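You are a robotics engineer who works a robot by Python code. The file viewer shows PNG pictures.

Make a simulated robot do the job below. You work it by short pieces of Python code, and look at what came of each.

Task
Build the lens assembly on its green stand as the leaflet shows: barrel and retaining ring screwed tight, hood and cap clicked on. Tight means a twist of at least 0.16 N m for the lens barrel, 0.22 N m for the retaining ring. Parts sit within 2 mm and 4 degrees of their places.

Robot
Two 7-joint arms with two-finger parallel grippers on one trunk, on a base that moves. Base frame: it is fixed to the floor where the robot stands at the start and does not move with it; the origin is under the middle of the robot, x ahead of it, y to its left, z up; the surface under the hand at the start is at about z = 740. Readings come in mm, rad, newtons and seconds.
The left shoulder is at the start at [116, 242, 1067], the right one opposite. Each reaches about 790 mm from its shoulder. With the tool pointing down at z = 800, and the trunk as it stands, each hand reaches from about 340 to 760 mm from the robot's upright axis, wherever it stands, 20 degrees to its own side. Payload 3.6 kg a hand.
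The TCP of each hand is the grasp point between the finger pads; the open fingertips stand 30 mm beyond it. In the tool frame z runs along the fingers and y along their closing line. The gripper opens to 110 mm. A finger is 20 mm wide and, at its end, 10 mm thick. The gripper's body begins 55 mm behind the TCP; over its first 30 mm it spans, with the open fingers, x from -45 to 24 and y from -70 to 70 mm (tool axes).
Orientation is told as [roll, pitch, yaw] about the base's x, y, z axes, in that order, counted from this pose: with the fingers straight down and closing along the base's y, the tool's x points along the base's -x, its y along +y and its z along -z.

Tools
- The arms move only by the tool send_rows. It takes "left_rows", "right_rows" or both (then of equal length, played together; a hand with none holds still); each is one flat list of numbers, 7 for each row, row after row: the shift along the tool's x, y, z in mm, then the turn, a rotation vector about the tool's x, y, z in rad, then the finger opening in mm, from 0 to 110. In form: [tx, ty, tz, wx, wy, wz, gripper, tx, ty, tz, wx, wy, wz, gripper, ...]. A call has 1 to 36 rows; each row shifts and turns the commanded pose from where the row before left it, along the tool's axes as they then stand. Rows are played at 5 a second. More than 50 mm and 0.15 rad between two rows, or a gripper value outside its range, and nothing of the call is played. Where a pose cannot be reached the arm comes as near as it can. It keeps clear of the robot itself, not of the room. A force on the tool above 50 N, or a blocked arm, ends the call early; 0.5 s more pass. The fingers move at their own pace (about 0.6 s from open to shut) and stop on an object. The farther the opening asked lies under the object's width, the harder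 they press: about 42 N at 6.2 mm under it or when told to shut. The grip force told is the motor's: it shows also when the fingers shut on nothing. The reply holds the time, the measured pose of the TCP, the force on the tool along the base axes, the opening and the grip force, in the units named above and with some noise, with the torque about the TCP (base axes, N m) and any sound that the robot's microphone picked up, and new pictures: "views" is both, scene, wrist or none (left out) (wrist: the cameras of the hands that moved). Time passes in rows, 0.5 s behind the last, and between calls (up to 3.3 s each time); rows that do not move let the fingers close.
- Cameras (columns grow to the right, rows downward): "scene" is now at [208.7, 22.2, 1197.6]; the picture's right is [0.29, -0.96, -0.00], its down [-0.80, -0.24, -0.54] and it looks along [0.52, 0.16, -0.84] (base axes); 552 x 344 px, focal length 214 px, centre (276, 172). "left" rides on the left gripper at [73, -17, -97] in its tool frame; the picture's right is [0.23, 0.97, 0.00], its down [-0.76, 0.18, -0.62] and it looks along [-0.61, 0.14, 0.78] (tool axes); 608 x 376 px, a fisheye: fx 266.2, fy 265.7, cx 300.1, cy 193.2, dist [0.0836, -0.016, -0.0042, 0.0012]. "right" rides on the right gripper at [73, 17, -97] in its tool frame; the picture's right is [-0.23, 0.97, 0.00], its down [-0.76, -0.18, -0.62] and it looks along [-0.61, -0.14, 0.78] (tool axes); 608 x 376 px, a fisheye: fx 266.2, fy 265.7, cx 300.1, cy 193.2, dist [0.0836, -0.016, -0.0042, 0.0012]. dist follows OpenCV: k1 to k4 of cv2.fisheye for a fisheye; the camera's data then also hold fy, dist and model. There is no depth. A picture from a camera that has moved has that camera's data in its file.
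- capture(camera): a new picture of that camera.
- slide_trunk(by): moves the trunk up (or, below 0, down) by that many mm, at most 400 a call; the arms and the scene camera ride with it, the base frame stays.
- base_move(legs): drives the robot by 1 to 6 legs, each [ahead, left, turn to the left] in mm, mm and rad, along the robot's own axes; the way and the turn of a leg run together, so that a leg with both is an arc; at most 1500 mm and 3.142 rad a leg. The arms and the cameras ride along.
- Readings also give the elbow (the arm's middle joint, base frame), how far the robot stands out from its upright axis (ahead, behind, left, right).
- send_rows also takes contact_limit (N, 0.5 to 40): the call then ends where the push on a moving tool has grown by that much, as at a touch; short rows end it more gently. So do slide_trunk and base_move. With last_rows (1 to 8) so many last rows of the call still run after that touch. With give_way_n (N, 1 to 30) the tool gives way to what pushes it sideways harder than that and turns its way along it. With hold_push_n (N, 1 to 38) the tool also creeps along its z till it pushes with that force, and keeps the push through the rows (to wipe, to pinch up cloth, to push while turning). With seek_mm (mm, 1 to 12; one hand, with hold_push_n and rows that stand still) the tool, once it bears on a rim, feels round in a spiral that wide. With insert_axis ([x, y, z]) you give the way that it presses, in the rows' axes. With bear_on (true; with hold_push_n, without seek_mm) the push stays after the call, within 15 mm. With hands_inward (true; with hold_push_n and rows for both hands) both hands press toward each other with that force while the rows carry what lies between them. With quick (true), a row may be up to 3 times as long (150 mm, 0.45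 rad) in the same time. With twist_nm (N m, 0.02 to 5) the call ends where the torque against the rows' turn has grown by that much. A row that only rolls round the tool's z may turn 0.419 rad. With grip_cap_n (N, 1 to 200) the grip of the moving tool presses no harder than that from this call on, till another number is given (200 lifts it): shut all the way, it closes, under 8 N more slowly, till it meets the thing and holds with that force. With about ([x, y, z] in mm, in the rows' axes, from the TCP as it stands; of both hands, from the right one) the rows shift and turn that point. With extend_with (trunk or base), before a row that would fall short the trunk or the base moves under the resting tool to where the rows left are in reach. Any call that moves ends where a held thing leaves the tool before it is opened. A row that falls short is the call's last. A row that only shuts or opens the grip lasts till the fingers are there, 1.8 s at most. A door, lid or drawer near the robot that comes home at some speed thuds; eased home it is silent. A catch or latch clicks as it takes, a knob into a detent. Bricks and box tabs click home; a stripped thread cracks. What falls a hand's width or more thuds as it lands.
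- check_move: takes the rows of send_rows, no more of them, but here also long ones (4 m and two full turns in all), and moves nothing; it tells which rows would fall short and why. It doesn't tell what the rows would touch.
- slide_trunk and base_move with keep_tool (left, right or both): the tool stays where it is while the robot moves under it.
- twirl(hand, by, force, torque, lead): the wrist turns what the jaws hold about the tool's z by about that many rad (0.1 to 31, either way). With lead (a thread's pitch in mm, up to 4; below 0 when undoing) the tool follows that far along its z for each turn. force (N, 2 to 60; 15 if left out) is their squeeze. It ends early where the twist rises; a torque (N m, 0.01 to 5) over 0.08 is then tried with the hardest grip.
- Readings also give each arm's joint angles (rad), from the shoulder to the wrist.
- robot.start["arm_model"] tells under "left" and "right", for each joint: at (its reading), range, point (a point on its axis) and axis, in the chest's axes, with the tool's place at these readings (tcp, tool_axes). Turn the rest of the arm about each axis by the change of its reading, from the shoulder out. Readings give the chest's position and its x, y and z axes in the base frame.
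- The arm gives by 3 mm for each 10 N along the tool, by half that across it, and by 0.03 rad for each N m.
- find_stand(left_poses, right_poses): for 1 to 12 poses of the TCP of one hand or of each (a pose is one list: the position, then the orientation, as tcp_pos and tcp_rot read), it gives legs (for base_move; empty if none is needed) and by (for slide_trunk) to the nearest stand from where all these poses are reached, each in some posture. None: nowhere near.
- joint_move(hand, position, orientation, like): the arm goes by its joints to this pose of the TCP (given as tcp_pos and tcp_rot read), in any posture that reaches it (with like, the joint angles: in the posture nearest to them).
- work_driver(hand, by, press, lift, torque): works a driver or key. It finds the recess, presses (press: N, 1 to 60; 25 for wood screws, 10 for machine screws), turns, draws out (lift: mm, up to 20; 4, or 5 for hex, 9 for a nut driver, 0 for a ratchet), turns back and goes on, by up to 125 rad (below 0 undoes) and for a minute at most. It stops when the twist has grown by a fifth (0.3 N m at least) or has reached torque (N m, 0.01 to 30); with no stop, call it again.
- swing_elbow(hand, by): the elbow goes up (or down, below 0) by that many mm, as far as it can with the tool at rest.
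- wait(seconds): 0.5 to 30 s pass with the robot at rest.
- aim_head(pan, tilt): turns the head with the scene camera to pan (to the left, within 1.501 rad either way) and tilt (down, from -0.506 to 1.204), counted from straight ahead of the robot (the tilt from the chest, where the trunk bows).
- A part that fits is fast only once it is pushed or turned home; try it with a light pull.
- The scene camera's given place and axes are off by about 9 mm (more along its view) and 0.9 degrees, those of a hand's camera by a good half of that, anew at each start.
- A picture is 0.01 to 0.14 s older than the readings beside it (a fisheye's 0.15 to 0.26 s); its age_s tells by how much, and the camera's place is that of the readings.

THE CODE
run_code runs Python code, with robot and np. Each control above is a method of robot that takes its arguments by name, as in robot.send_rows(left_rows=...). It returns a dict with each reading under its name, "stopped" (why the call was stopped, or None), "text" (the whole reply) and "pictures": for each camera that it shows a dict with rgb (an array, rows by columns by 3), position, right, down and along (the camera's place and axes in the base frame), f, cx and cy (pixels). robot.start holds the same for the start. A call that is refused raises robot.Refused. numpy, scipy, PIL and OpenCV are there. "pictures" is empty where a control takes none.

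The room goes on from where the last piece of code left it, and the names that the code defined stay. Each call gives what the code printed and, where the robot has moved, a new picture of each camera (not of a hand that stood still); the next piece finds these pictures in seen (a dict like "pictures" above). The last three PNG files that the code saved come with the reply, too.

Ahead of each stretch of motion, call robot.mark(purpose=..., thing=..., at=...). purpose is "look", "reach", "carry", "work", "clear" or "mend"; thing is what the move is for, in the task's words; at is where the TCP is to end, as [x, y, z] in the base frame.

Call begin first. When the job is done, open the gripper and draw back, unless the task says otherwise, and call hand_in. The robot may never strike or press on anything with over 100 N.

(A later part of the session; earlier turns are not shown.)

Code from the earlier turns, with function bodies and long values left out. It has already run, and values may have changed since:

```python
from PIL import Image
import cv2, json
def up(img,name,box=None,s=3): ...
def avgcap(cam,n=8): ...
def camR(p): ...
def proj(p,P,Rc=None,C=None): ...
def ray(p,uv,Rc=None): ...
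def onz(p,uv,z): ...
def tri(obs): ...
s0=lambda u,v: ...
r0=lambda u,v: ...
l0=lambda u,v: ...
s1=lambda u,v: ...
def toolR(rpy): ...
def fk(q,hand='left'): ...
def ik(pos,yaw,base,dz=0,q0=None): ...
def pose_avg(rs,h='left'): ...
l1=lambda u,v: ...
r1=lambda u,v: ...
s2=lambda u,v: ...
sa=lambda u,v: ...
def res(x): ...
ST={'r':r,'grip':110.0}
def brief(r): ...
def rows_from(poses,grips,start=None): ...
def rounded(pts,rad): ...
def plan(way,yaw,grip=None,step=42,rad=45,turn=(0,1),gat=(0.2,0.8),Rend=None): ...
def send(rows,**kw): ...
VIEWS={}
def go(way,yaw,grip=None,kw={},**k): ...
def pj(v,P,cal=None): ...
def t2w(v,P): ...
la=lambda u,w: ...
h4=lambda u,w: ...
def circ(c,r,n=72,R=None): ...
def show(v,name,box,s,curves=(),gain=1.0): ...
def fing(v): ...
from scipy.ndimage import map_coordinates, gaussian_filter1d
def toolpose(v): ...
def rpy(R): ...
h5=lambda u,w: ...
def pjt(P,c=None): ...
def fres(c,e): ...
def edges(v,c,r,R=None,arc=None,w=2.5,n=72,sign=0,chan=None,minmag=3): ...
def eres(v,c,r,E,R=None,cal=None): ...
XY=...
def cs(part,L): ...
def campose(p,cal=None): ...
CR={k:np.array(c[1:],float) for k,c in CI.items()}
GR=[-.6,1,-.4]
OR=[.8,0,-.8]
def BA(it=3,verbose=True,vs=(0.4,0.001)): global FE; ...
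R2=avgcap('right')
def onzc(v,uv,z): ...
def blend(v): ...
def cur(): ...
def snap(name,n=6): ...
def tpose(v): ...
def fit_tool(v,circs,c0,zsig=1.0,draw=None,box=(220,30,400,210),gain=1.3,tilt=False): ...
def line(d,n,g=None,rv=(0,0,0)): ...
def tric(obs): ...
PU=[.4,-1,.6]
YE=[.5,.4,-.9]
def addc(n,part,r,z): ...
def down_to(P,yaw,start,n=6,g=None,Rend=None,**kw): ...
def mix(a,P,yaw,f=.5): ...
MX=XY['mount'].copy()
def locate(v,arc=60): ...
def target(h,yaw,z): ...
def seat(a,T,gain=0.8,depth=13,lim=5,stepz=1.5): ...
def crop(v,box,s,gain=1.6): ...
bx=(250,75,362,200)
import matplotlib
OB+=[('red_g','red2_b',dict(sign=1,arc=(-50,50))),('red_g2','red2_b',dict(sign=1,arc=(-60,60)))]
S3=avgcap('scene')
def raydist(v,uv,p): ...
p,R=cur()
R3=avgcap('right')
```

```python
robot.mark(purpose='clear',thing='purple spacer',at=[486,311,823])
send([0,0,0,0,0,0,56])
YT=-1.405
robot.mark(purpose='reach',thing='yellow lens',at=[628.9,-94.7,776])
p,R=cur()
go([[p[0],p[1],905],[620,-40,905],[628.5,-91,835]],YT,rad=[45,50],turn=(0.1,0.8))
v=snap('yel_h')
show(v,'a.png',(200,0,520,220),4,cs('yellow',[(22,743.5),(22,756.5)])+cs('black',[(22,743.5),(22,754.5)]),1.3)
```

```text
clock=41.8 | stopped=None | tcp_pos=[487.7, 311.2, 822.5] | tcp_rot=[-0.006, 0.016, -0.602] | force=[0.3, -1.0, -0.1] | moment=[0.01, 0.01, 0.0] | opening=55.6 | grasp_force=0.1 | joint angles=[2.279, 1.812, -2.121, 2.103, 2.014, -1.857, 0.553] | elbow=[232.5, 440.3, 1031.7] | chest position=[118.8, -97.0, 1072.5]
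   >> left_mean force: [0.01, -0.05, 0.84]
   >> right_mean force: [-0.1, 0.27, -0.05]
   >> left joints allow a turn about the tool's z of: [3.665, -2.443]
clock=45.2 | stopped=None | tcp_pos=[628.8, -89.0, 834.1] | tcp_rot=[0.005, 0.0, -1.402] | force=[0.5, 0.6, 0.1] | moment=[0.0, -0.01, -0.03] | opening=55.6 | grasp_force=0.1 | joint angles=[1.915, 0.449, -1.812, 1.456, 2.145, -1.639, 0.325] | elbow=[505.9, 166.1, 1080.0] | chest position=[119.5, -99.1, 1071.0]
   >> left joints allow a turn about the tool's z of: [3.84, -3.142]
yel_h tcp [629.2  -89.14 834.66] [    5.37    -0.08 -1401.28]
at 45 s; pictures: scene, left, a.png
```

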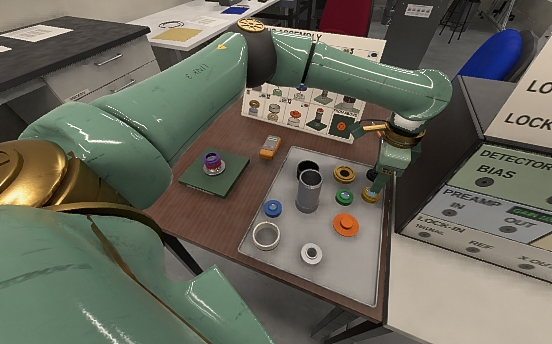

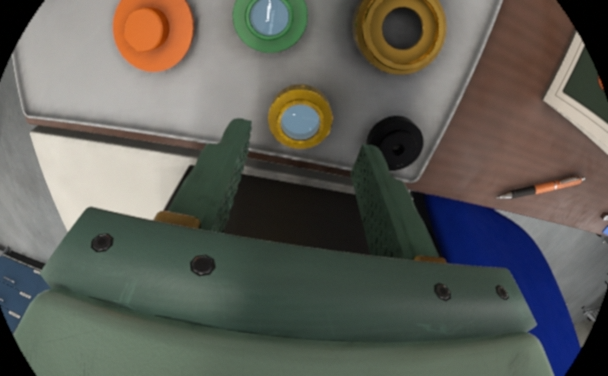

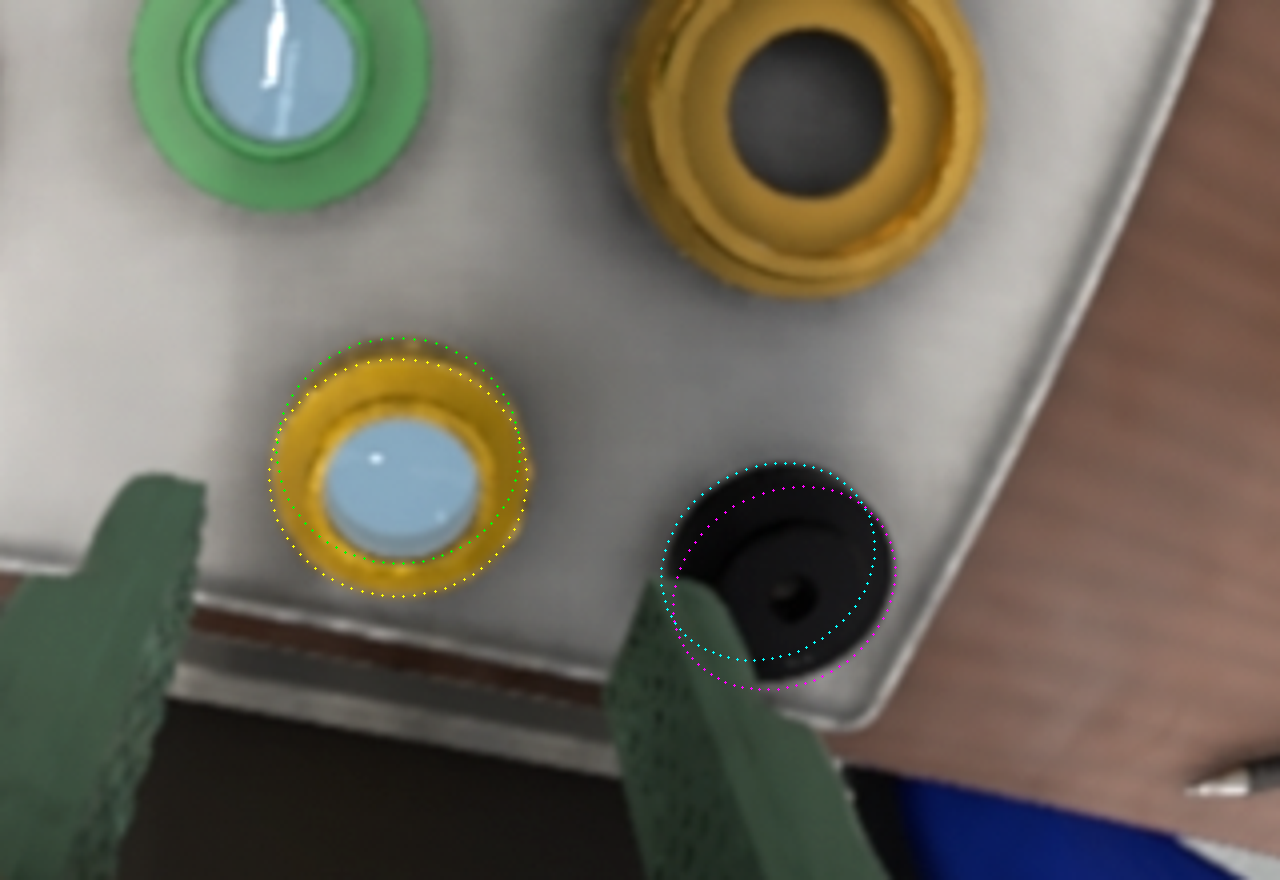

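```python
addc('yellow_i','yellow',13,761); addc('green_i','green',11,761); addc('gold_i','gold',12,756); addc('orange_k','orange',13,762)
OB+=[('yel_h','yellow_o',dict(sign=-1,chan=YE,arc=(70,290))),('yel_h','yellow_i',dict(sign=1,chan=YE)),('pur_h','yellow_o',dict(sign=-1,chan=YE,arc=(90,270))),('L0','yellow_o',dict(sign=-1,chan=YE,arc=[(80,130),(230,280)])),('R1','yellow_i',dict(sign=1,chan=YE)),('pur_h','yellow_i',dict(sign=1,chan=YE)),
('yel_h','green_o',dict(sign=-1,chan=GR)),('yel_h','green_i',dict(sign=1,chan=GR)),('R1','green_i',dict(sign=1,chan=GR)),('yel_h','orange_o',dict(sign=-1,chan=OR)),('yel_h','gold_o',dict(sign=-1,chan=YE,arc=(90,270))),('yel_h','gold_i',dict(sign=1,chan=YE)),('pur_h','gold_i',dict(sign=1,chan=YE)),('pur_g','gold_i',dict(sign=1,chan=YE)),('yel_h','black_b',dict(sign=1,arc=(-60,60))),('yel_h','black_o',dict(sign=1,arc=(140,270)))]
BA(verbose=False,vs=(0.6,0.001))
down_to([*XY['yellow'],776],YT,mix(tpose(v),[628.5,-91,835],YT,.3))
v=snap('yel_g')
YELC=[(22,0,dict(sign=-1,chan=YE,arc=(-60,60),w=4)),(CR['yellow_i'][0],-17.5,dict(sign=1,chan=YE,w=4))]
h,cv=fit_tool(v,YELC,[0,0,v['tcp'][0][2]-743.5],.5)
show(v,'a.png',(240,60,520,260),5,cv,1.3)
```

```text
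left [-1.31  3.38  8.81] [-1.06 -5.54  2.77] [0.2  0.4  0.68]
FE [ 1.   -0.47 -0.16]
barrel [522.92  37.06] [0.42 0.29] {'barrel_b': [28.6, 743.2], 'barrel_i': [21.9, 847.2]}
black [704.92 -86.24] [0.57 0.47] {'black_b': [21.8, 744.5], 'black_o': [21.3, 753.8]}
blue [462.03 101.07] [0.41 0.34] {'blue_b': [21.9, 743.5], 'blue_o': [21.8, 756.8]}
gold [662.73 -11.95] [0.47 0.33] {'gold_i': [13.3, 754.4], 'gold_o': [29.6, 754.8]}
green [586.93 -39.  ] [0.42 0.33] {'green_i': [11.2, 760.4], 'green_o': [22.0, 755.8]}
hood [391.49  74.05] [0.42 0.38] {'hood_i': [26.3, 766.6], 'hood_o': [30.0, 767.1]}
mount [484.72 311.46] [0.52 0.42] {'mount_f': [30.8, 766.6], 'mount_i': [14.4, 781.6]}
orange [514.08 -68.36] [0.42 0.31] {'orange_o': [29.9, 751.4]}
purple [680.61  71.27] [0.54 0.35] {'purple_b': [21.8, 744.4], 'purple_i': [14.0, 759.3], 'purple_o': [22.0, 754.5]}
red [ 437.1  -108.45] [1.29 0.58] {'red_i': [15.3, 759.4], 'red_o': [22.2, 754.7]}
red2 [422.85 -81.41] [0.51 0.33] {'red2_b': [22.1, 743.2], 'red2_i': [15.3, 760.8], 'red2_o': [22.1, 756.2]}
sleeve [606.81  76.51] [0.45 0.36] {'sleeve_o': [29.5, 779.9]}
white [405.68 -29.8 ] [0.4  0.32] {'white_i': [10.3, 767.6], 'white_o': [21.8, 763.0]}
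yellow [629.13 -94.7 ] [0.45 0.41] {'yellow_i': [13.1, 761.0], 'yellow_o': [21.8, 756.8]}
clock=46.9 | stopped=None | tcp_pos=[630.2, -94.6, 777.2] | tcp_rot=[-0.003, -0.002, -1.4] | force=[-0.2, -0.3, -0.4] | moment=[0.0, -0.01, 0.0] | opening=55.6 | grasp_force=0.0 | joint angles=[1.789, 0.414, -1.815, 1.379, 2.028, -1.546, 0.269] | elbow=[506.7, 157.7, 1043.2] | chest position=[119.5, -99.2, 1071.0]
   >> left joints allow a turn about the tool's z of: [3.316, -3.142]
yel_g tcp [630.15 -95.17 776.84] [   -2.41    -2.43 -1399.81]
tool-frame centre [ 0.07 -2.35 31.84] tilt deg [-0. -0.] [(22, 0.34, 0.28), (72, -0.3, 0.23)]
at 47 s; pictures: scene, left, a.png
```

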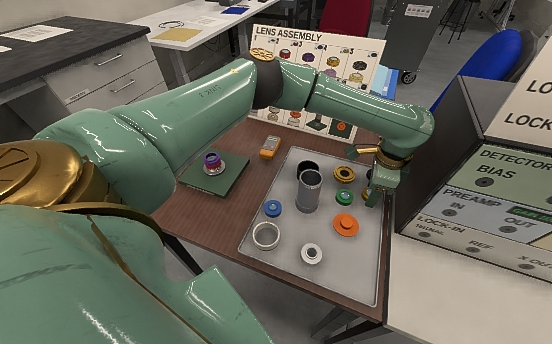

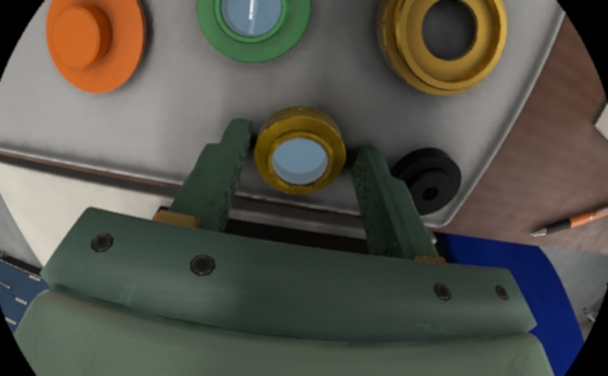

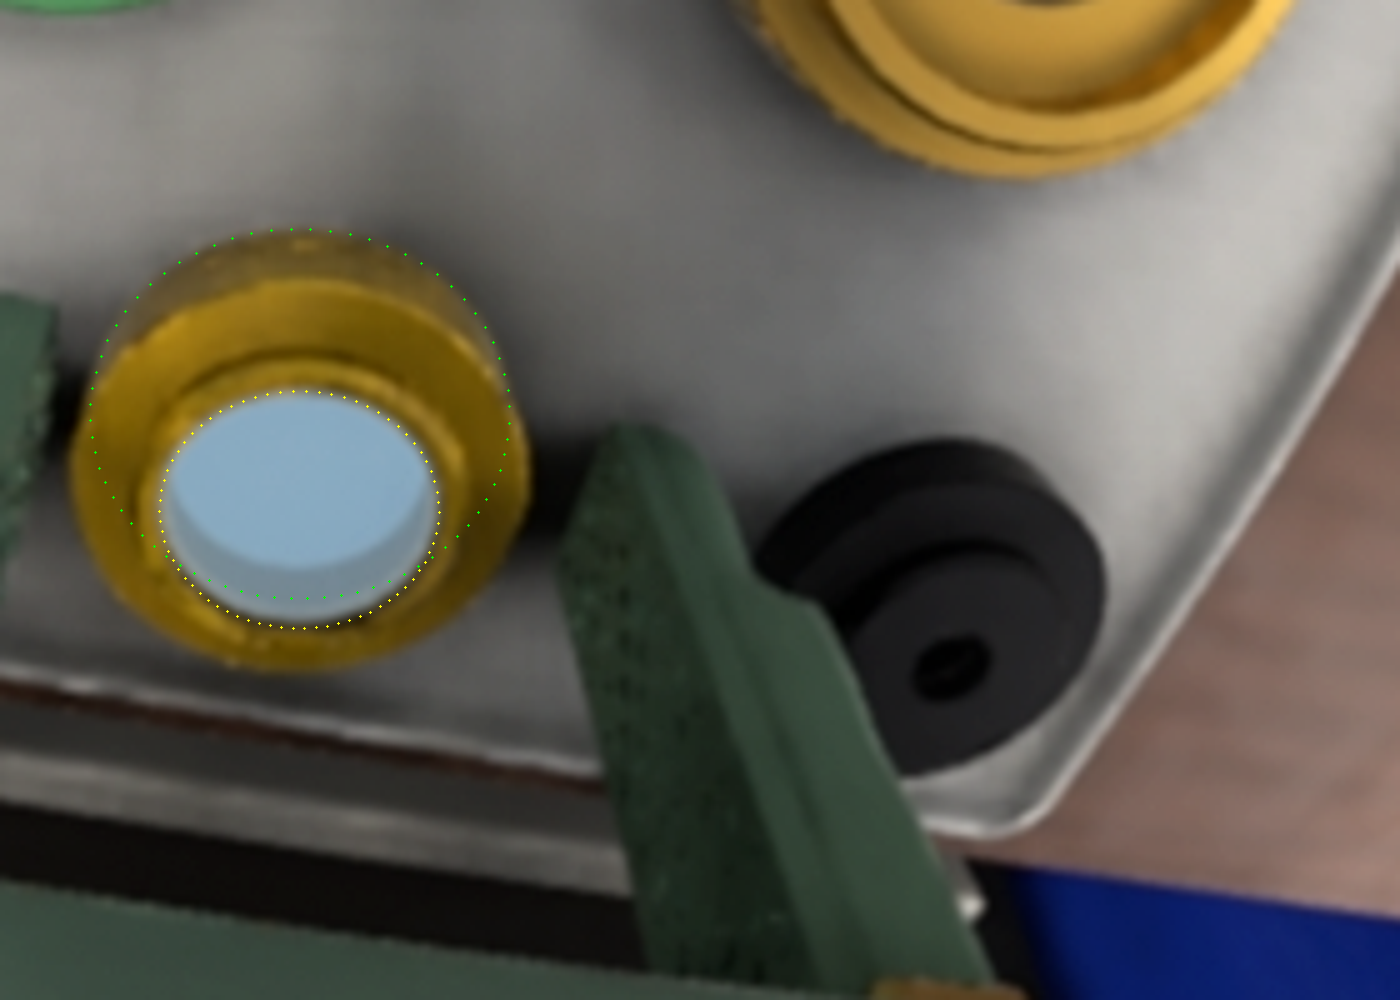

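```python
r=send([0,-1.5,0,0,0,0,56, 0,0,0,0,0,0,30])
assert 40<r['left_opening']<45
v=snap('yel_c'); zg=(v['tcp'][0][2]+VIEWS['yel_g']['tcp'][0][2])/2
robot.mark(purpose='carry',thing='yellow lens',at=[MX[0],MX[1],835])
p,R=cur()
go([[p[0],p[1]+6,850],[615,-30,912],[*MX,912],[*MX,850]],-0.6,rad=[40,40,50],turn=(0.22,0.85))
v=snap('m3')
h,cv=fit_tool(v,YELC,[0,0,zg-743.5],.3)
a,cv2_=locate(v); T=target(h,-0.6,802.3+h[2]); print('to go',T-a[0])
show(v,'a.png',(220,30,400,210),5,cv+cv2_,1.3)
```

```text
clock=47.7 | stopped=None | tcp_pos=[629.3, -94.7, 775.3] | tcp_rot=[-0.005, -0.002, -1.4] | force=[0.2, -0.4, -0.1] | moment=[-0.05, 0.02, 0.01] | opening=43.0 | grasp_force=22.2 | joint angles=[1.787, 0.414, -1.815, 1.384, 2.028, -1.545, 0.272] | elbow=[506.7, 157.7, 1043.2] | chest position=[119.6, -99.2, 1071.0]
   >> left joints allow a turn about the tool's z of: [3.316, -3.142]
yel_c tcp [629.41 -94.96 775.53] [   -4.76    -1.89 -1400.57]
clock=51.4 | stopped=None | tcp_pos=[482.5, 314.2, 847.7] | tcp_rot=[0.007, -0.005, -0.609] | force=[0.0, -0.3, -0.9] | moment=[0.01, -0.02, 0.03] | opening=42.9 | grasp_force=22.2 | joint angles=[2.356, 1.861, -2.075, 2.142, 2.101, -2.002, 0.609] | elbow=[222.7, 441.2, 1023.5] | chest position=[119.1, -97.9, 1071.6]
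   >> left joints allow a turn about the tool's z of: [3.84, -2.443]
m3 tcp [482.84 313.04 847.95] [   6.84   -5.1  -608.47]
tool-frame centre [ 0.17 -0.12 30.92] tilt deg [-0. -0.] [(24, -0.0, 0.21), (72, -0.1, 0.15)]
tool-frame centre [-2.44 -2.2  81.08] tilt deg [-0. -0.] [(24, 0.02, 0.2)]
vision tcp [483.18 314.42 847.98]
to go [  1.61  -2.97 -14.76]
at 51 s; pictures: scene, left, a.png
```

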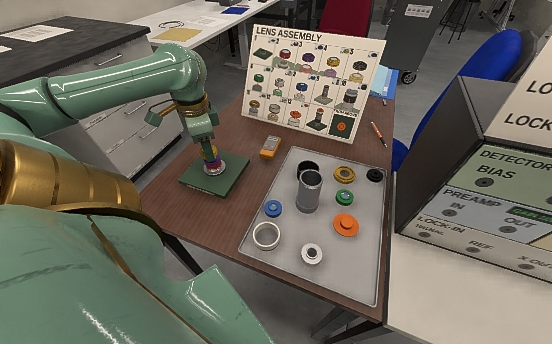

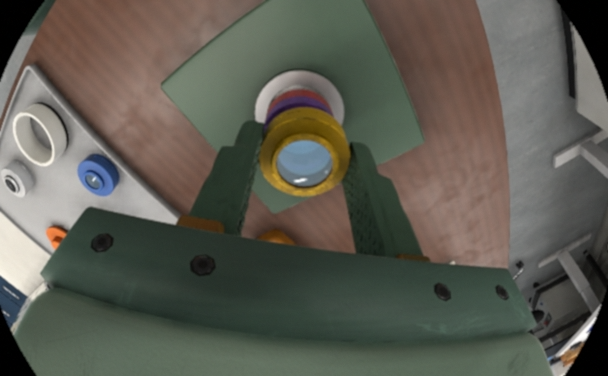

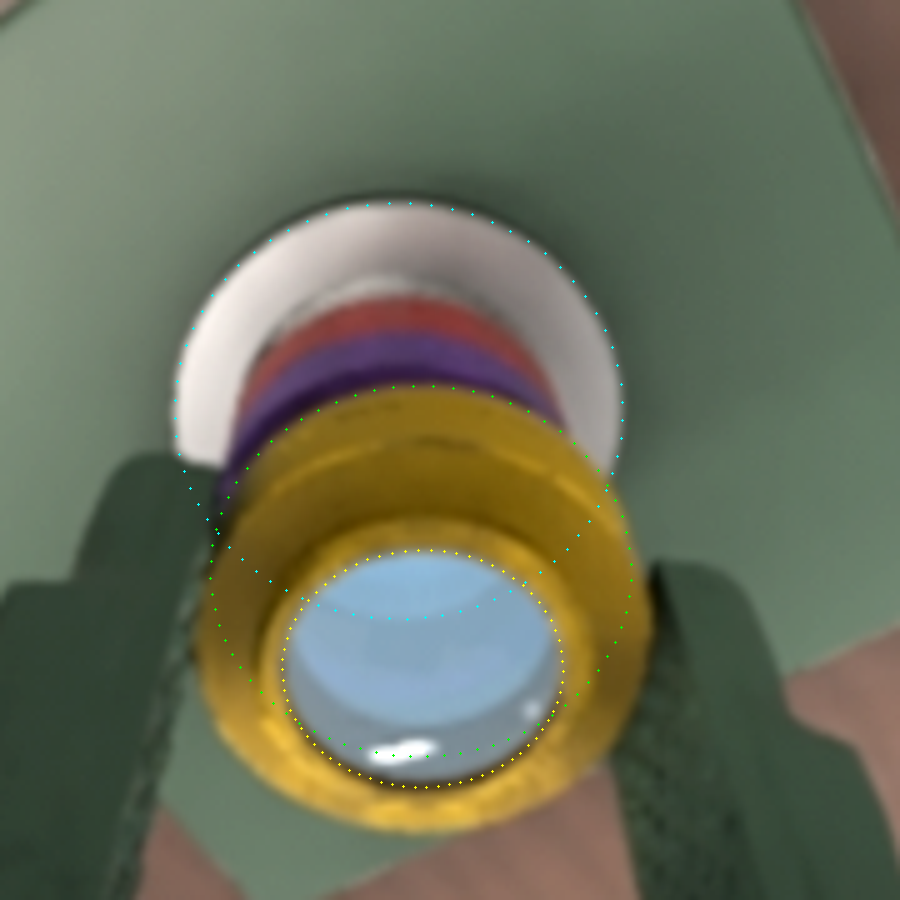

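```python
def lineup(a,T,yaw,cmd,name,above=7,f=.2):
    down_to(T+[0,0,above],yaw,mix(a,cmd,yaw,f),n=3)
    v=snap(name); a,cv=locate(v); print('left to go',T-a[0]); return a
a=lineup(a,T,-0.6,[*MX,850],'m3b')
seat(a,T,gain=.6,depth=12)
v=snap('m3c'); a,cv=locate(v); print('off',T-a[0])
h2,cv=fit_tool(v,YELC,h,.3)
show(v,'a.png',(235,50,375,205),7,[],1.6)
```

```text
clock=52.2 | stopped=None | tcp_pos=[486.6, 311.2, 840.4] | tcp_rot=[0.001, 0.001, -0.601] | force=[-0.1, 0.0, -0.1] | moment=[-0.01, -0.03, 0.0] | opening=42.9 | grasp_force=22.0 | joint angles=[2.349, 1.84, -2.105, 2.124, 2.079, -1.957, 0.599] | elbow=[226.0, 439.8, 1025.2] | chest position=[119.1, -97.8, 1071.6]
   >> left joints allow a turn about the tool's z of: [3.84, -2.443]
m3b tcp [486.86 311.79 840.64] [   0.87   -0.67 -600.87]
tool-frame centre [ 1.19 -1.18 73.77] tilt deg [-0. -0.] [(24, 0.06, 0.24)]
vision tcp [486.16 311.72 840.68]
left to go [-1.37 -0.27 -7.45]
clock=54.4 | stopped=stopped in row 9 (left hand): the force on the tool changed by as much as was asked; the commanded pose now lies on the row's line, as far along as the tool got | tcp_pos=[485.7, 309.6, 833.7] | tcp_rot=[-0.001, 0.001, -0.6] | force=[-1.1, 2.4, 2.4] | moment=[-0.01, 0.03, 0.0] | opening=42.9 | grasp_force=21.8 | joint angles=[2.388, 1.845, -2.161, 2.124, 2.053, -1.943, 0.595] | elbow=[226.0, 440.2, 1022.5] | chest position=[118.7, -97.9, 1072.0]
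   >> left joints allow a turn about the tool's z of: [3.84, -2.443]
   >> stopped in row 9 (left hand): the force on the tool changed by as much as was asked; the commanded pose now lies on the row's line, as far along as the tool got
m3c tcp [485.64 308.97 833.47] [  -1.26   -0.02 -600.63]
tool-frame centre [ 1.46  0.69 66.62] tilt deg [-0. -0.] [(24, 0.1, 0.28)]
vision tcp [485.44 310.12 833.52]
off [-0.65  1.33 -0.3 ]
tool-frame centre [ 0.24 -0.1  30.71] tilt deg [-0. -0.] [(24, 0.1, 0.21), (72, -0.15, 0.14)]
at 54 s; pictures: scene, left, a.png
```

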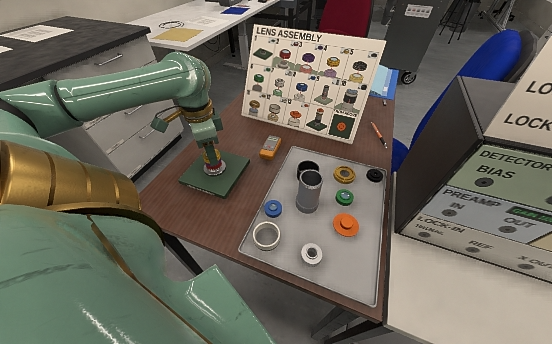

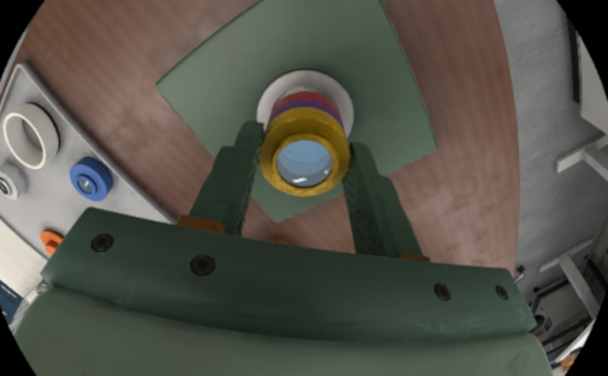

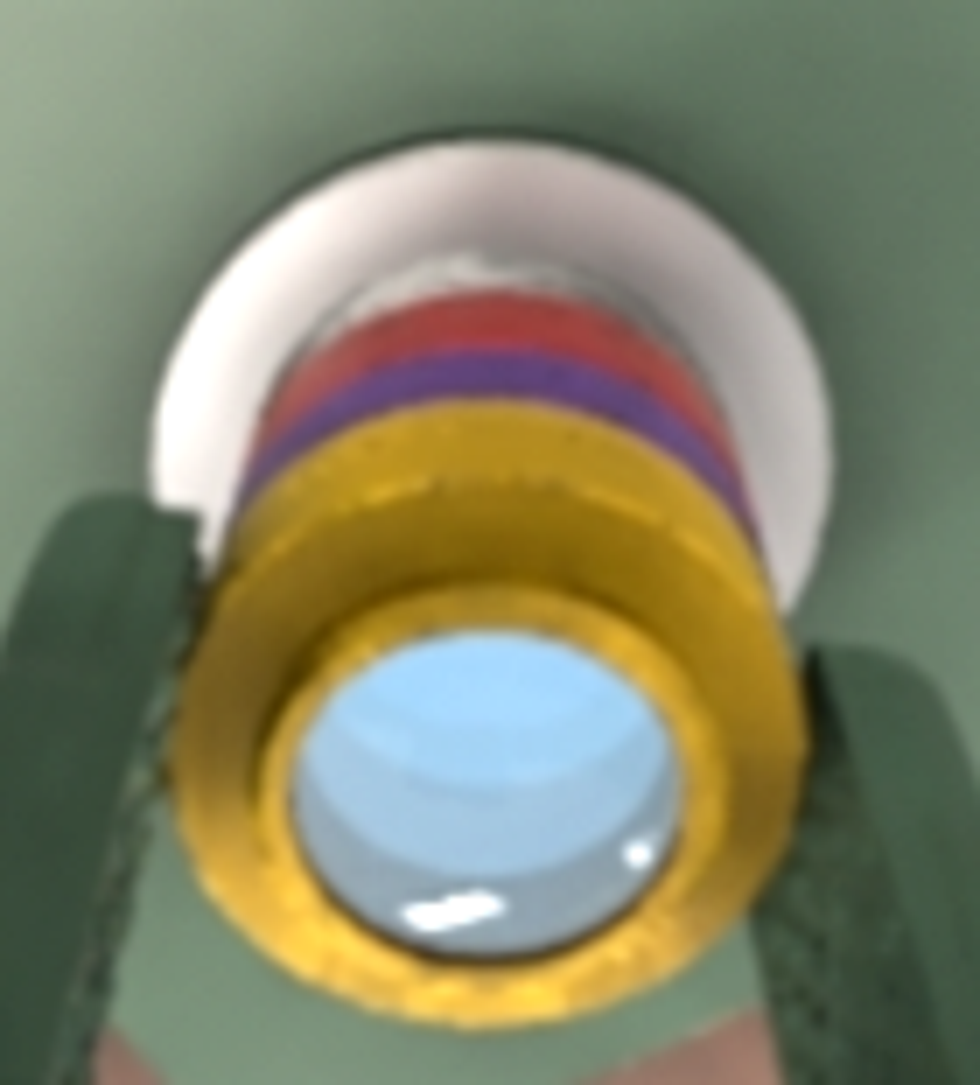

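```python
def centre(a,T,name,gain=1.0):
    d=a[1].T@np.r_[(T-a[0])[:2]*gain,0.2]; send(list(d)+[0,0,0,ST['grip']])
    v=snap(name); a,cv=locate(v); print('off',T-a[0]); return a
a=centre(a,T,'m3d')
th=np.radians(9.5); e1=np.array([np.cos(th),np.sin(th),0]); e2=np.array([-np.sin(th),np.cos(th),0]); B=np.r_[XY['black'],0]
def prof(v,P): 
    u=pj(v,P); return map_coordinates(v['rgb'].astype(float).mean(-1),[u[:,1],u[:,0]],order=1)
ss=np.arange(22,42,.25)
for nm,ax,ot,offs in (('far',e1,e2,(25,35,45)),('right',-e2,e1,(-22,-28))):
  for z in (748,751,754):
    o=[]
    for k in (('pur_h','pur_g','yel_h','yel_g','L1') if nm=='far' else ('pur_h','pur_g')):
        pr=np.mean([prof(VIEWS[k],B+[0,0,z]+ss[:,None]*ax+t*ot) for t in offs],0); gr=np.gradient(gaussian_filter1d(pr,1))
        o.append((k,ss[gr.argmax()],ss[gr.argmin()]))
    print(nm,z,o)
def rect(v,z,half=50,s=6):
    u=np.arange(-half,half,1/s); X,Y=np.meshgrid(u,u); P=B+[0,0,z]+X[...,None]*e1-Y[...,None]*e2
    q=pj(v,P.reshape(-1,3)).reshape(*X.shape,2).astype(np.float32); im=cv2.remap(np.clip(v['rgb']*1.4,0,255).astype(np.uint8),q[...,0],q[...,1],cv2.INTER_CUBIC)
    for t in range(-40,41,10):
        for w in range(-40,41,10): cv2.circle(im,((t+half)*s,(w+half)*s),2,(0,255,0),-1)
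    return im
Image.fromarray(np.vstack([np.hstack([rect(VIEWS[k],751) for k in ks]) for ks in (('pur_h','pur_g'),('yel_h','yel_g'))])).save('a.png')
```

```text
clock=54.9 | stopped=None | tcp_pos=[485.0, 311.5, 834.6] | tcp_rot=[-0.003, 0.0, -0.601] | force=[0.1, -0.5, 0.1] | moment=[0.0, -0.02, -0.02] | opening=42.9 | grasp_force=22.3 | joint angles=[2.386, 1.855, -2.154, 2.129, 2.054, -1.95, 0.595] | elbow=[225.2, 438.4, 1020.8] | chest position=[119.0, -97.8, 1071.9]
   >> left joints allow a turn about the tool's z of: [3.84, -2.443]
m3d tcp [483.82 310.81 834.02] [  -2.3    -0.4  -601.24]
tool-frame centre [ 0.53  0.97 67.14] tilt deg [-0. -0.] [(24, 0.05, 0.27)]
vision tcp [484.54 310.48 834.05]
off [ 0.25  0.96 -0.82]
far 748 [('pur_h', 33.5, 36.25), ('pur_g', 34.0, 36.75), ('yel_h', 33.75, 36.5), ('yel_g', 33.0, 35.5), ('L1', 32.75, 37.25)]
far 751 [('pur_h', 32.0, 34.75), ('pur_g', 31.5, 34.0), ('yel_h', 31.75, 34.25), ('yel_g', 30.0, 32.5), ('L1', 31.0, 35.75)]
far 754 [('pur_h', 30.25, 33.0), ('pur_g', 29.25, 31.5), ('yel_h', 29.25, 32.0), ('yel_g', 27.0, 29.25), ('L1', 29.25, 33.75)]
right 748 [('pur_h', 30.25, 33.25), ('pur_g', 31.25, 34.5)]
right 751 [('pur_h', 27.25, 30.25), ('pur_g', 26.75, 38.0)]
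right 754 [('pur_h', 24.25, 27.25), ('pur_g', 22.5, 33.75)]
at 55 s; pictures: scene, a.png
```

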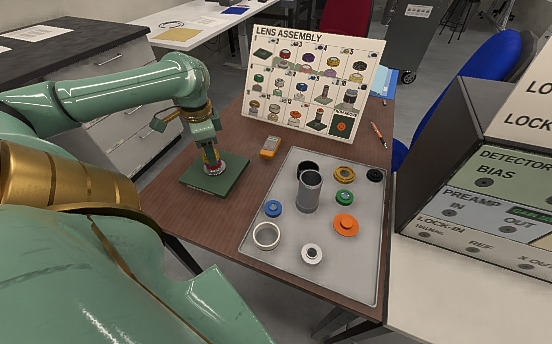

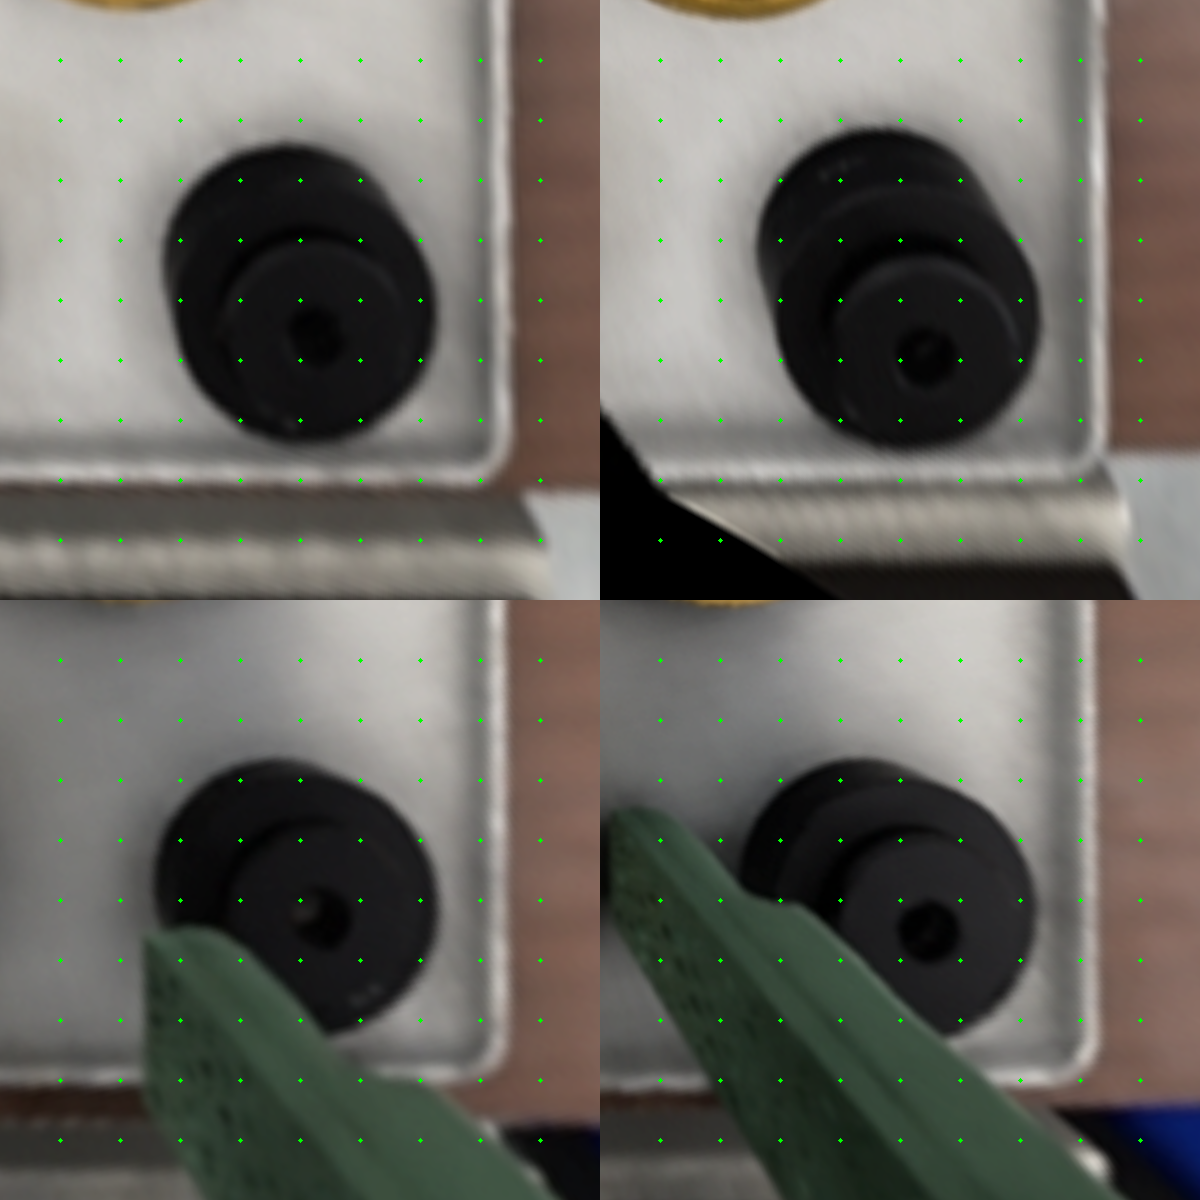

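```python
robot.mark(purpose='clear',thing='yellow lens',at=[485,311,834])
send([0.1,0.6,0.2,0,0,0,30, 0,0,0,0,0,0,54])
robot.mark(purpose='reach',thing='black aperture disc',at=[*XY['black'],783.5])
p,R=cur()
go([[p[0],p[1],905],[685,-30,905],[704.3,-83,830]],YT,36,rad=[40,50],turn=(0.1,0.8),gat=(0.3,1))
v=snap('blk_h')
show(v,'a.png',(220,30,400,210),6,cs('black',[(22,743.5),(22,753),(14.5,757.5)]),2.5)
```

```text
clock=55.6 | stopped=None | tcp_pos=[485.8, 310.7, 834.0] | tcp_rot=[-0.003, -0.001, -0.602] | force=[-0.4, -0.1, 0.5] | moment=[-0.02, -0.03, -0.02] | opening=54.3 | grasp_force=0.1 | joint angles=[2.384, 1.848, -2.157, 2.122, 2.051, -1.944, 0.59] | elbow=[227.4, 442.3, 1023.5] | chest position=[118.9, -97.9, 1071.9]
   >> left joints allow a turn about the tool's z of: [3.84, -2.443]
clock=59.2 | stopped=None | tcp_pos=[705.1, -84.1, 826.5] | tcp_rot=[-0.001, 0.004, -1.406] | force=[-0.2, -0.1, 0.6] | moment=[-0.01, -0.01, -0.02] | opening=36.1 | grasp_force=0.0 | joint angles=[1.874, 0.304, -1.838, 0.99, 2.238, -1.648, -0.002] | elbow=[510.5, 120.2, 1072.7] | chest position=[119.1, -98.1, 1072.0]
   >> left joints allow a turn about the tool's z of: [3.142, -3.316]
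blk_h tcp [705.26 -83.91 826.95] [   -2.01     2.37 -1406.37]
at 59 s; pictures: scene, left, a.png
```

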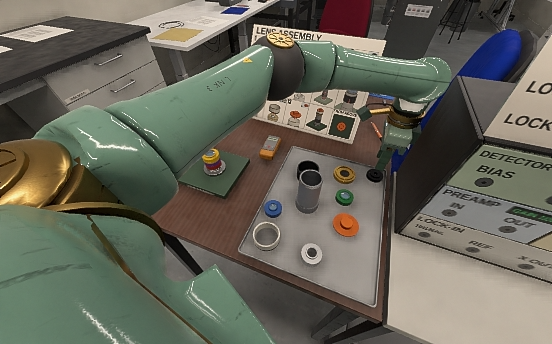

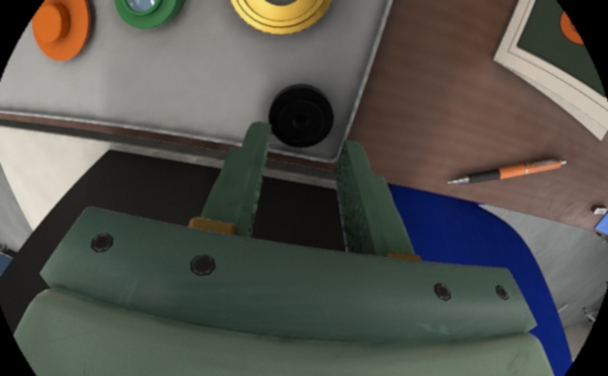

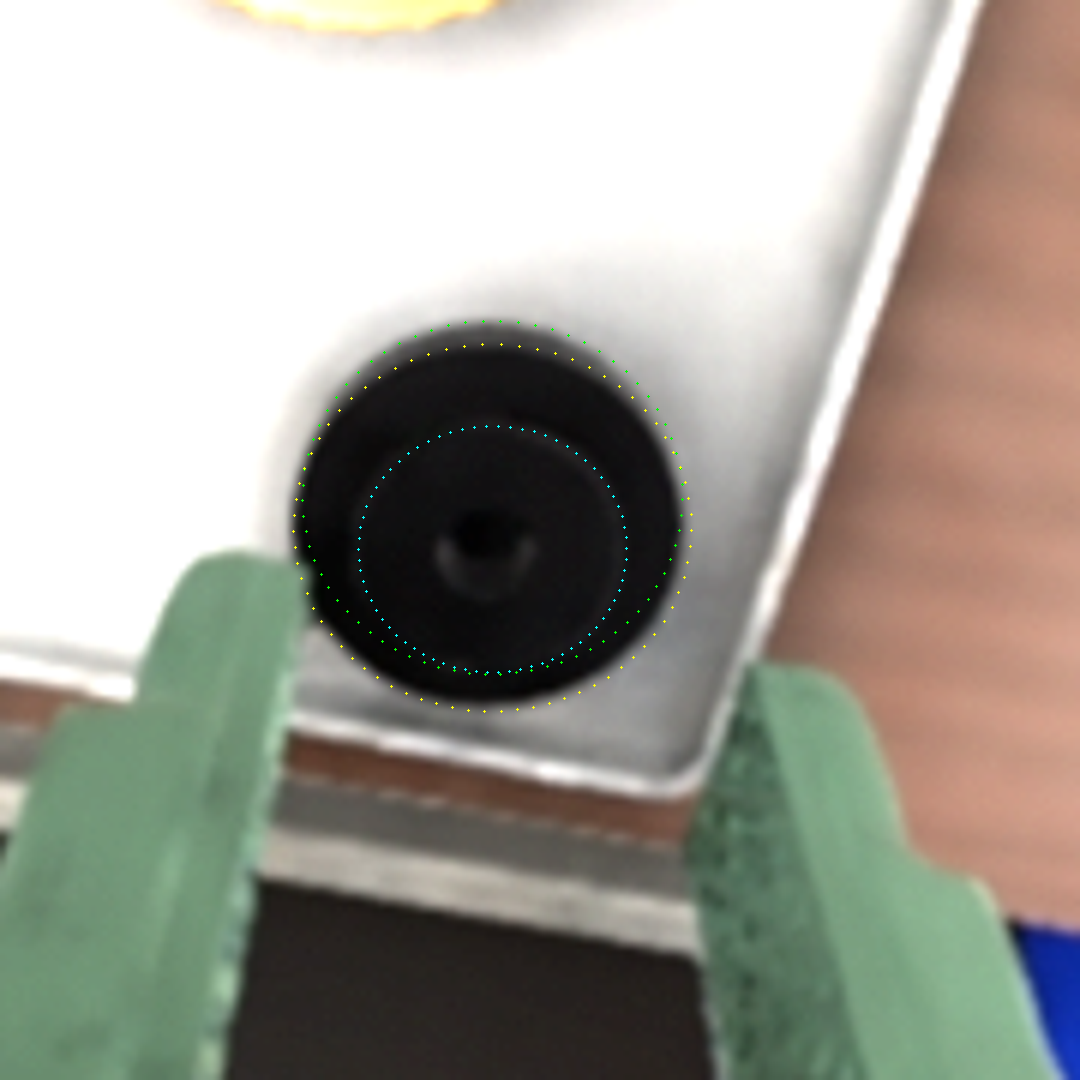

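```python
p,R=tpose(v); BLKC=[(21.5,-9.7,dict(sign=1,w=3,arc=[(-60,60),(130,230)])),(21.8,0,dict(sign=1,arc=(-40,40),w=1.5))]
c,_=fit_tool(v,[(21.5,-9.7,dict(sign=1,w=3,arc=(-100,230)))],R.T@(np.r_[XY['black'],743.5]-p),.3); Bw=p+R@c; print(Bw)
down_to([Bw[0],Bw[1],792],YT,mix((p,R),[704.3,-83,830],YT,.2),n=4)
v=snap('blk_g0'); c,cv=fit_tool(v,[(21.5,-9.7,dict(sign=1,w=3,arc=[(-45,45),(140,220)]))],[0,0,v['tcp'][0][2]-743.5],.3)
show(v,'a.png',(235,70,375,215),7,cv,2.5)
```

```text
tool-frame centre [-1.92 -1.32 83.2 ] tilt deg [-0. -0.] [(56, -0.13, 0.77)]
[704.07 -85.85 743.74]
clock=60.4 | stopped=None | tcp_pos=[704.0, -85.2, 793.7] | tcp_rot=[-0.001, 0.003, -1.404] | force=[1.1, -0.7, 0.4] | moment=[-0.03, 0.01, 0.0] | opening=36.1 | grasp_force=0.1 | joint angles=[1.806, 0.286, -1.836, 0.956, 2.173, -1.587, -0.031] | elbow=[509.5, 117.4, 1050.2] | chest position=[119.0, -98.1, 1072.0]
   >> left joints allow a turn about the tool's z of: [2.967, -3.316]
blk_g0 tcp [703.84 -85.79 793.29] [   -0.75     2.33 -1405.23]
tool-frame centre [-0.98 -0.14 49.57] tilt deg [-0. -0.] [(32, -0.19, 0.12)]
at 60 s; pictures: scene, left, a.png
```

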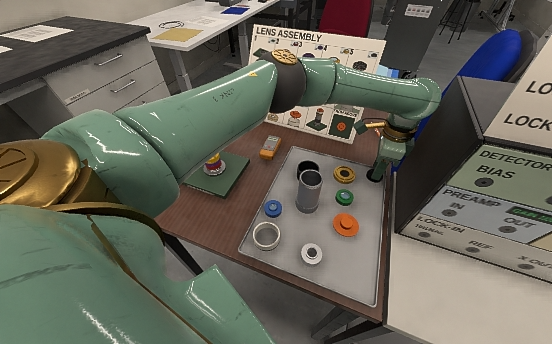

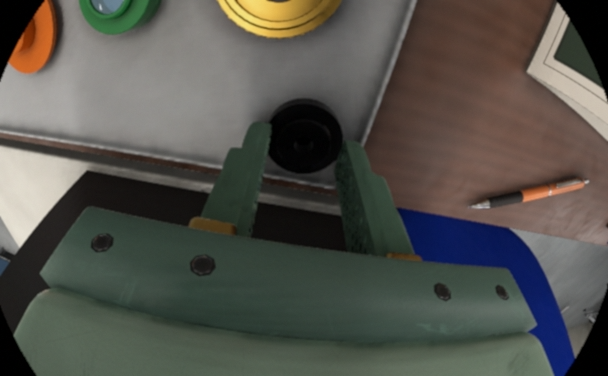

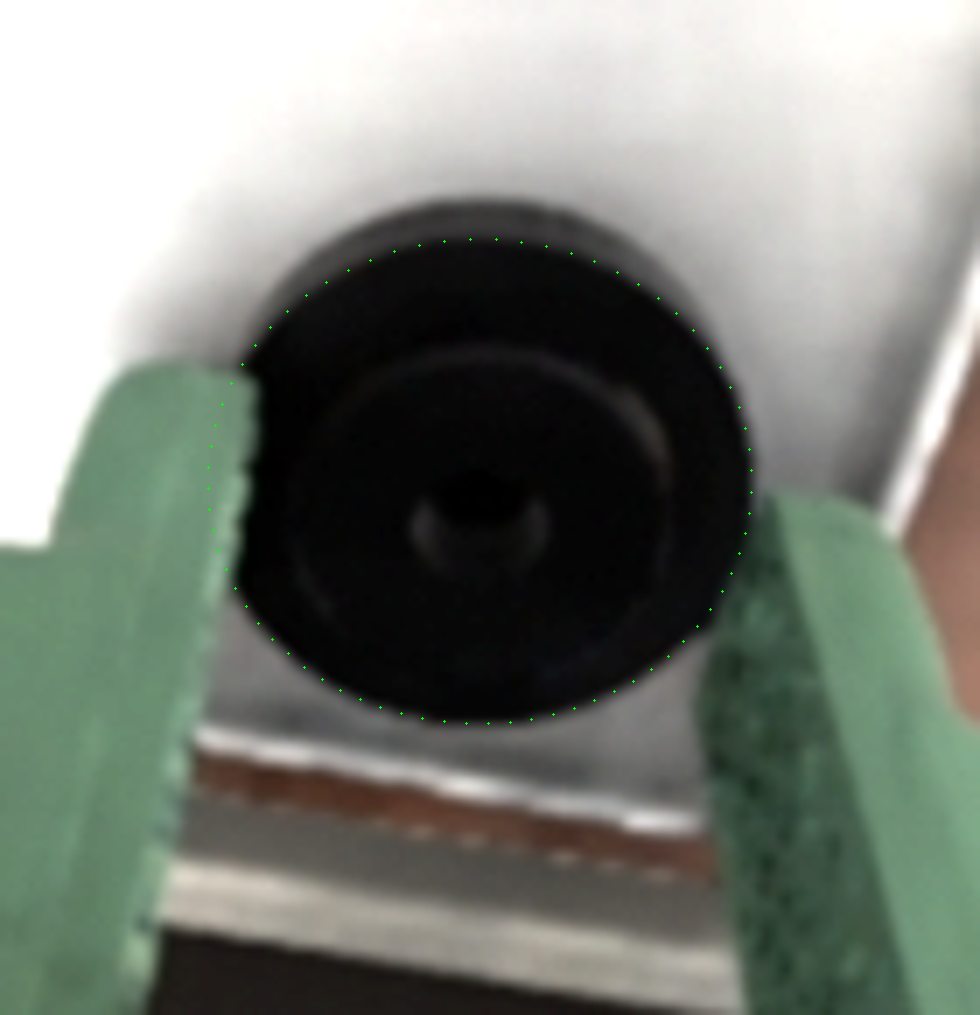

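```python
send([-0.7,0,2,0,0,0,36]+[0,0,1.2,0,0,0,36]*9,contact_limit=3)
v=snap('blk_g'); BLKC=[(21.5,-9.7,dict(sign=1,w=3,arc=[(-45,45),(140,220)]))]; c,cv=fit_tool(v,BLKC,[0,0,v['tcp'][0][2]-743.5],.3)
show(v,'a.png',(235,70,375,215),6,cv,2.5)
```

```text
clock=62.9 | stopped=stopped in row 10 (left hand): the force on the tool changed by as much as was asked; the commanded pose now lies on the row's line, as far along as the tool got | tcp_pos=[705.2, -86.3, 784.2] | tcp_rot=[-0.001, 0.003, -1.406] | force=[-0.8, 0.6, -0.2] | moment=[-0.01, 0.0, -0.03] | opening=36.1 | grasp_force=0.0 | joint angles=[1.787, 0.278, -1.831, 0.937, 2.159, -1.574, -0.047] | elbow=[504.3, 113.6, 1044.0] | chest position=[119.0, -98.0, 1072.0]
   >> left joints allow a turn about the tool's z of: [2.967, -3.316]
   >> stopped in row 10 (left hand): the force on the tool changed by as much as was asked; the commanded pose now lies on the row's line, as far along as the tool got
blk_g tcp [704.84 -86.07 784.43] [   -1.6      1.58 -1405.86]
tool-frame centre [-0.72 -1.27 40.19] tilt deg [-0. -0.] [(34, -0.2, 0.16)]
at 63 s; pictures: scene, left, a.png
```

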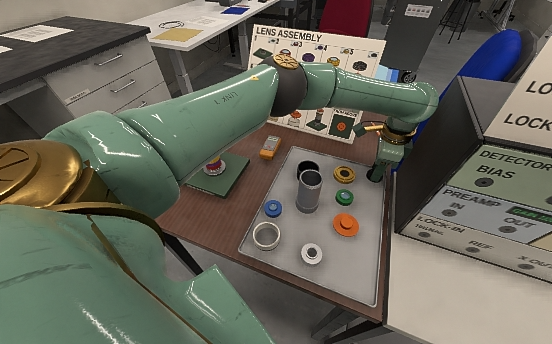

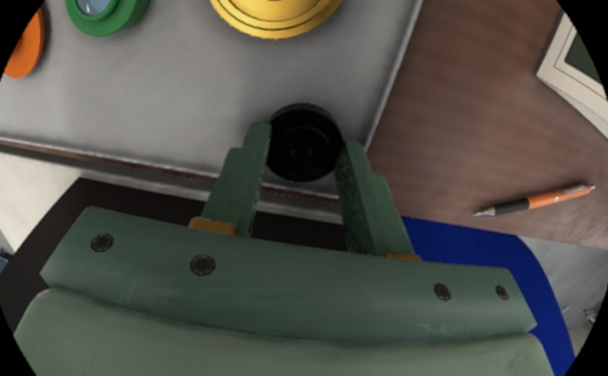

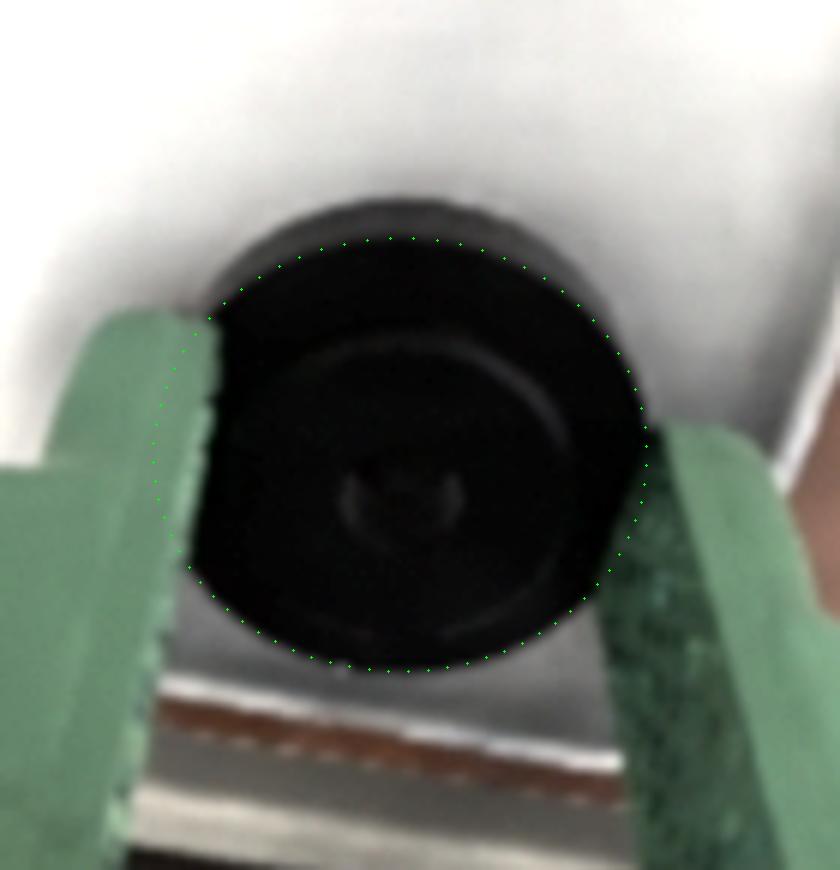

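```python
r=send([0,0,0,0,0,0,18])
v=snap('blk_c'); h,cv=fit_tool(v,BLKC,[0,0,40.4],.3)
show(v,'a.png',(235,70,375,215),6,cv,2.5)
```

```text
clock=63.6 | stopped=None | tcp_pos=[706.1, -85.8, 784.0] | tcp_rot=[0.0, -0.004, -1.405] | force=[-1.1, 0.3, 2.3] | moment=[0.02, -0.03, -0.01] | opening=29.0 | grasp_force=23.8 | joint angles=[1.787, 0.288, -1.829, 0.949, 2.152, -1.566, -0.045] | elbow=[506.3, 116.2, 1043.9] | chest position=[118.8, -98.0, 1072.1]
   >> left_mean force: [-0.04, -0.12, 1.49]
   >> right_mean force: [-0.04, 0.26, 0.05]
   >> left joints allow a turn about the tool's z of: [2.967, -3.316]
blk_c tcp [704.78 -85.92 784.39] [    1.11    -5.05 -1405.  ]
tool-frame centre [-0.96 -0.31 40.23] tilt deg [-0. -0.] [(34, -0.18, 0.16)]
at 64 s; pictures: scene, left, a.png
```

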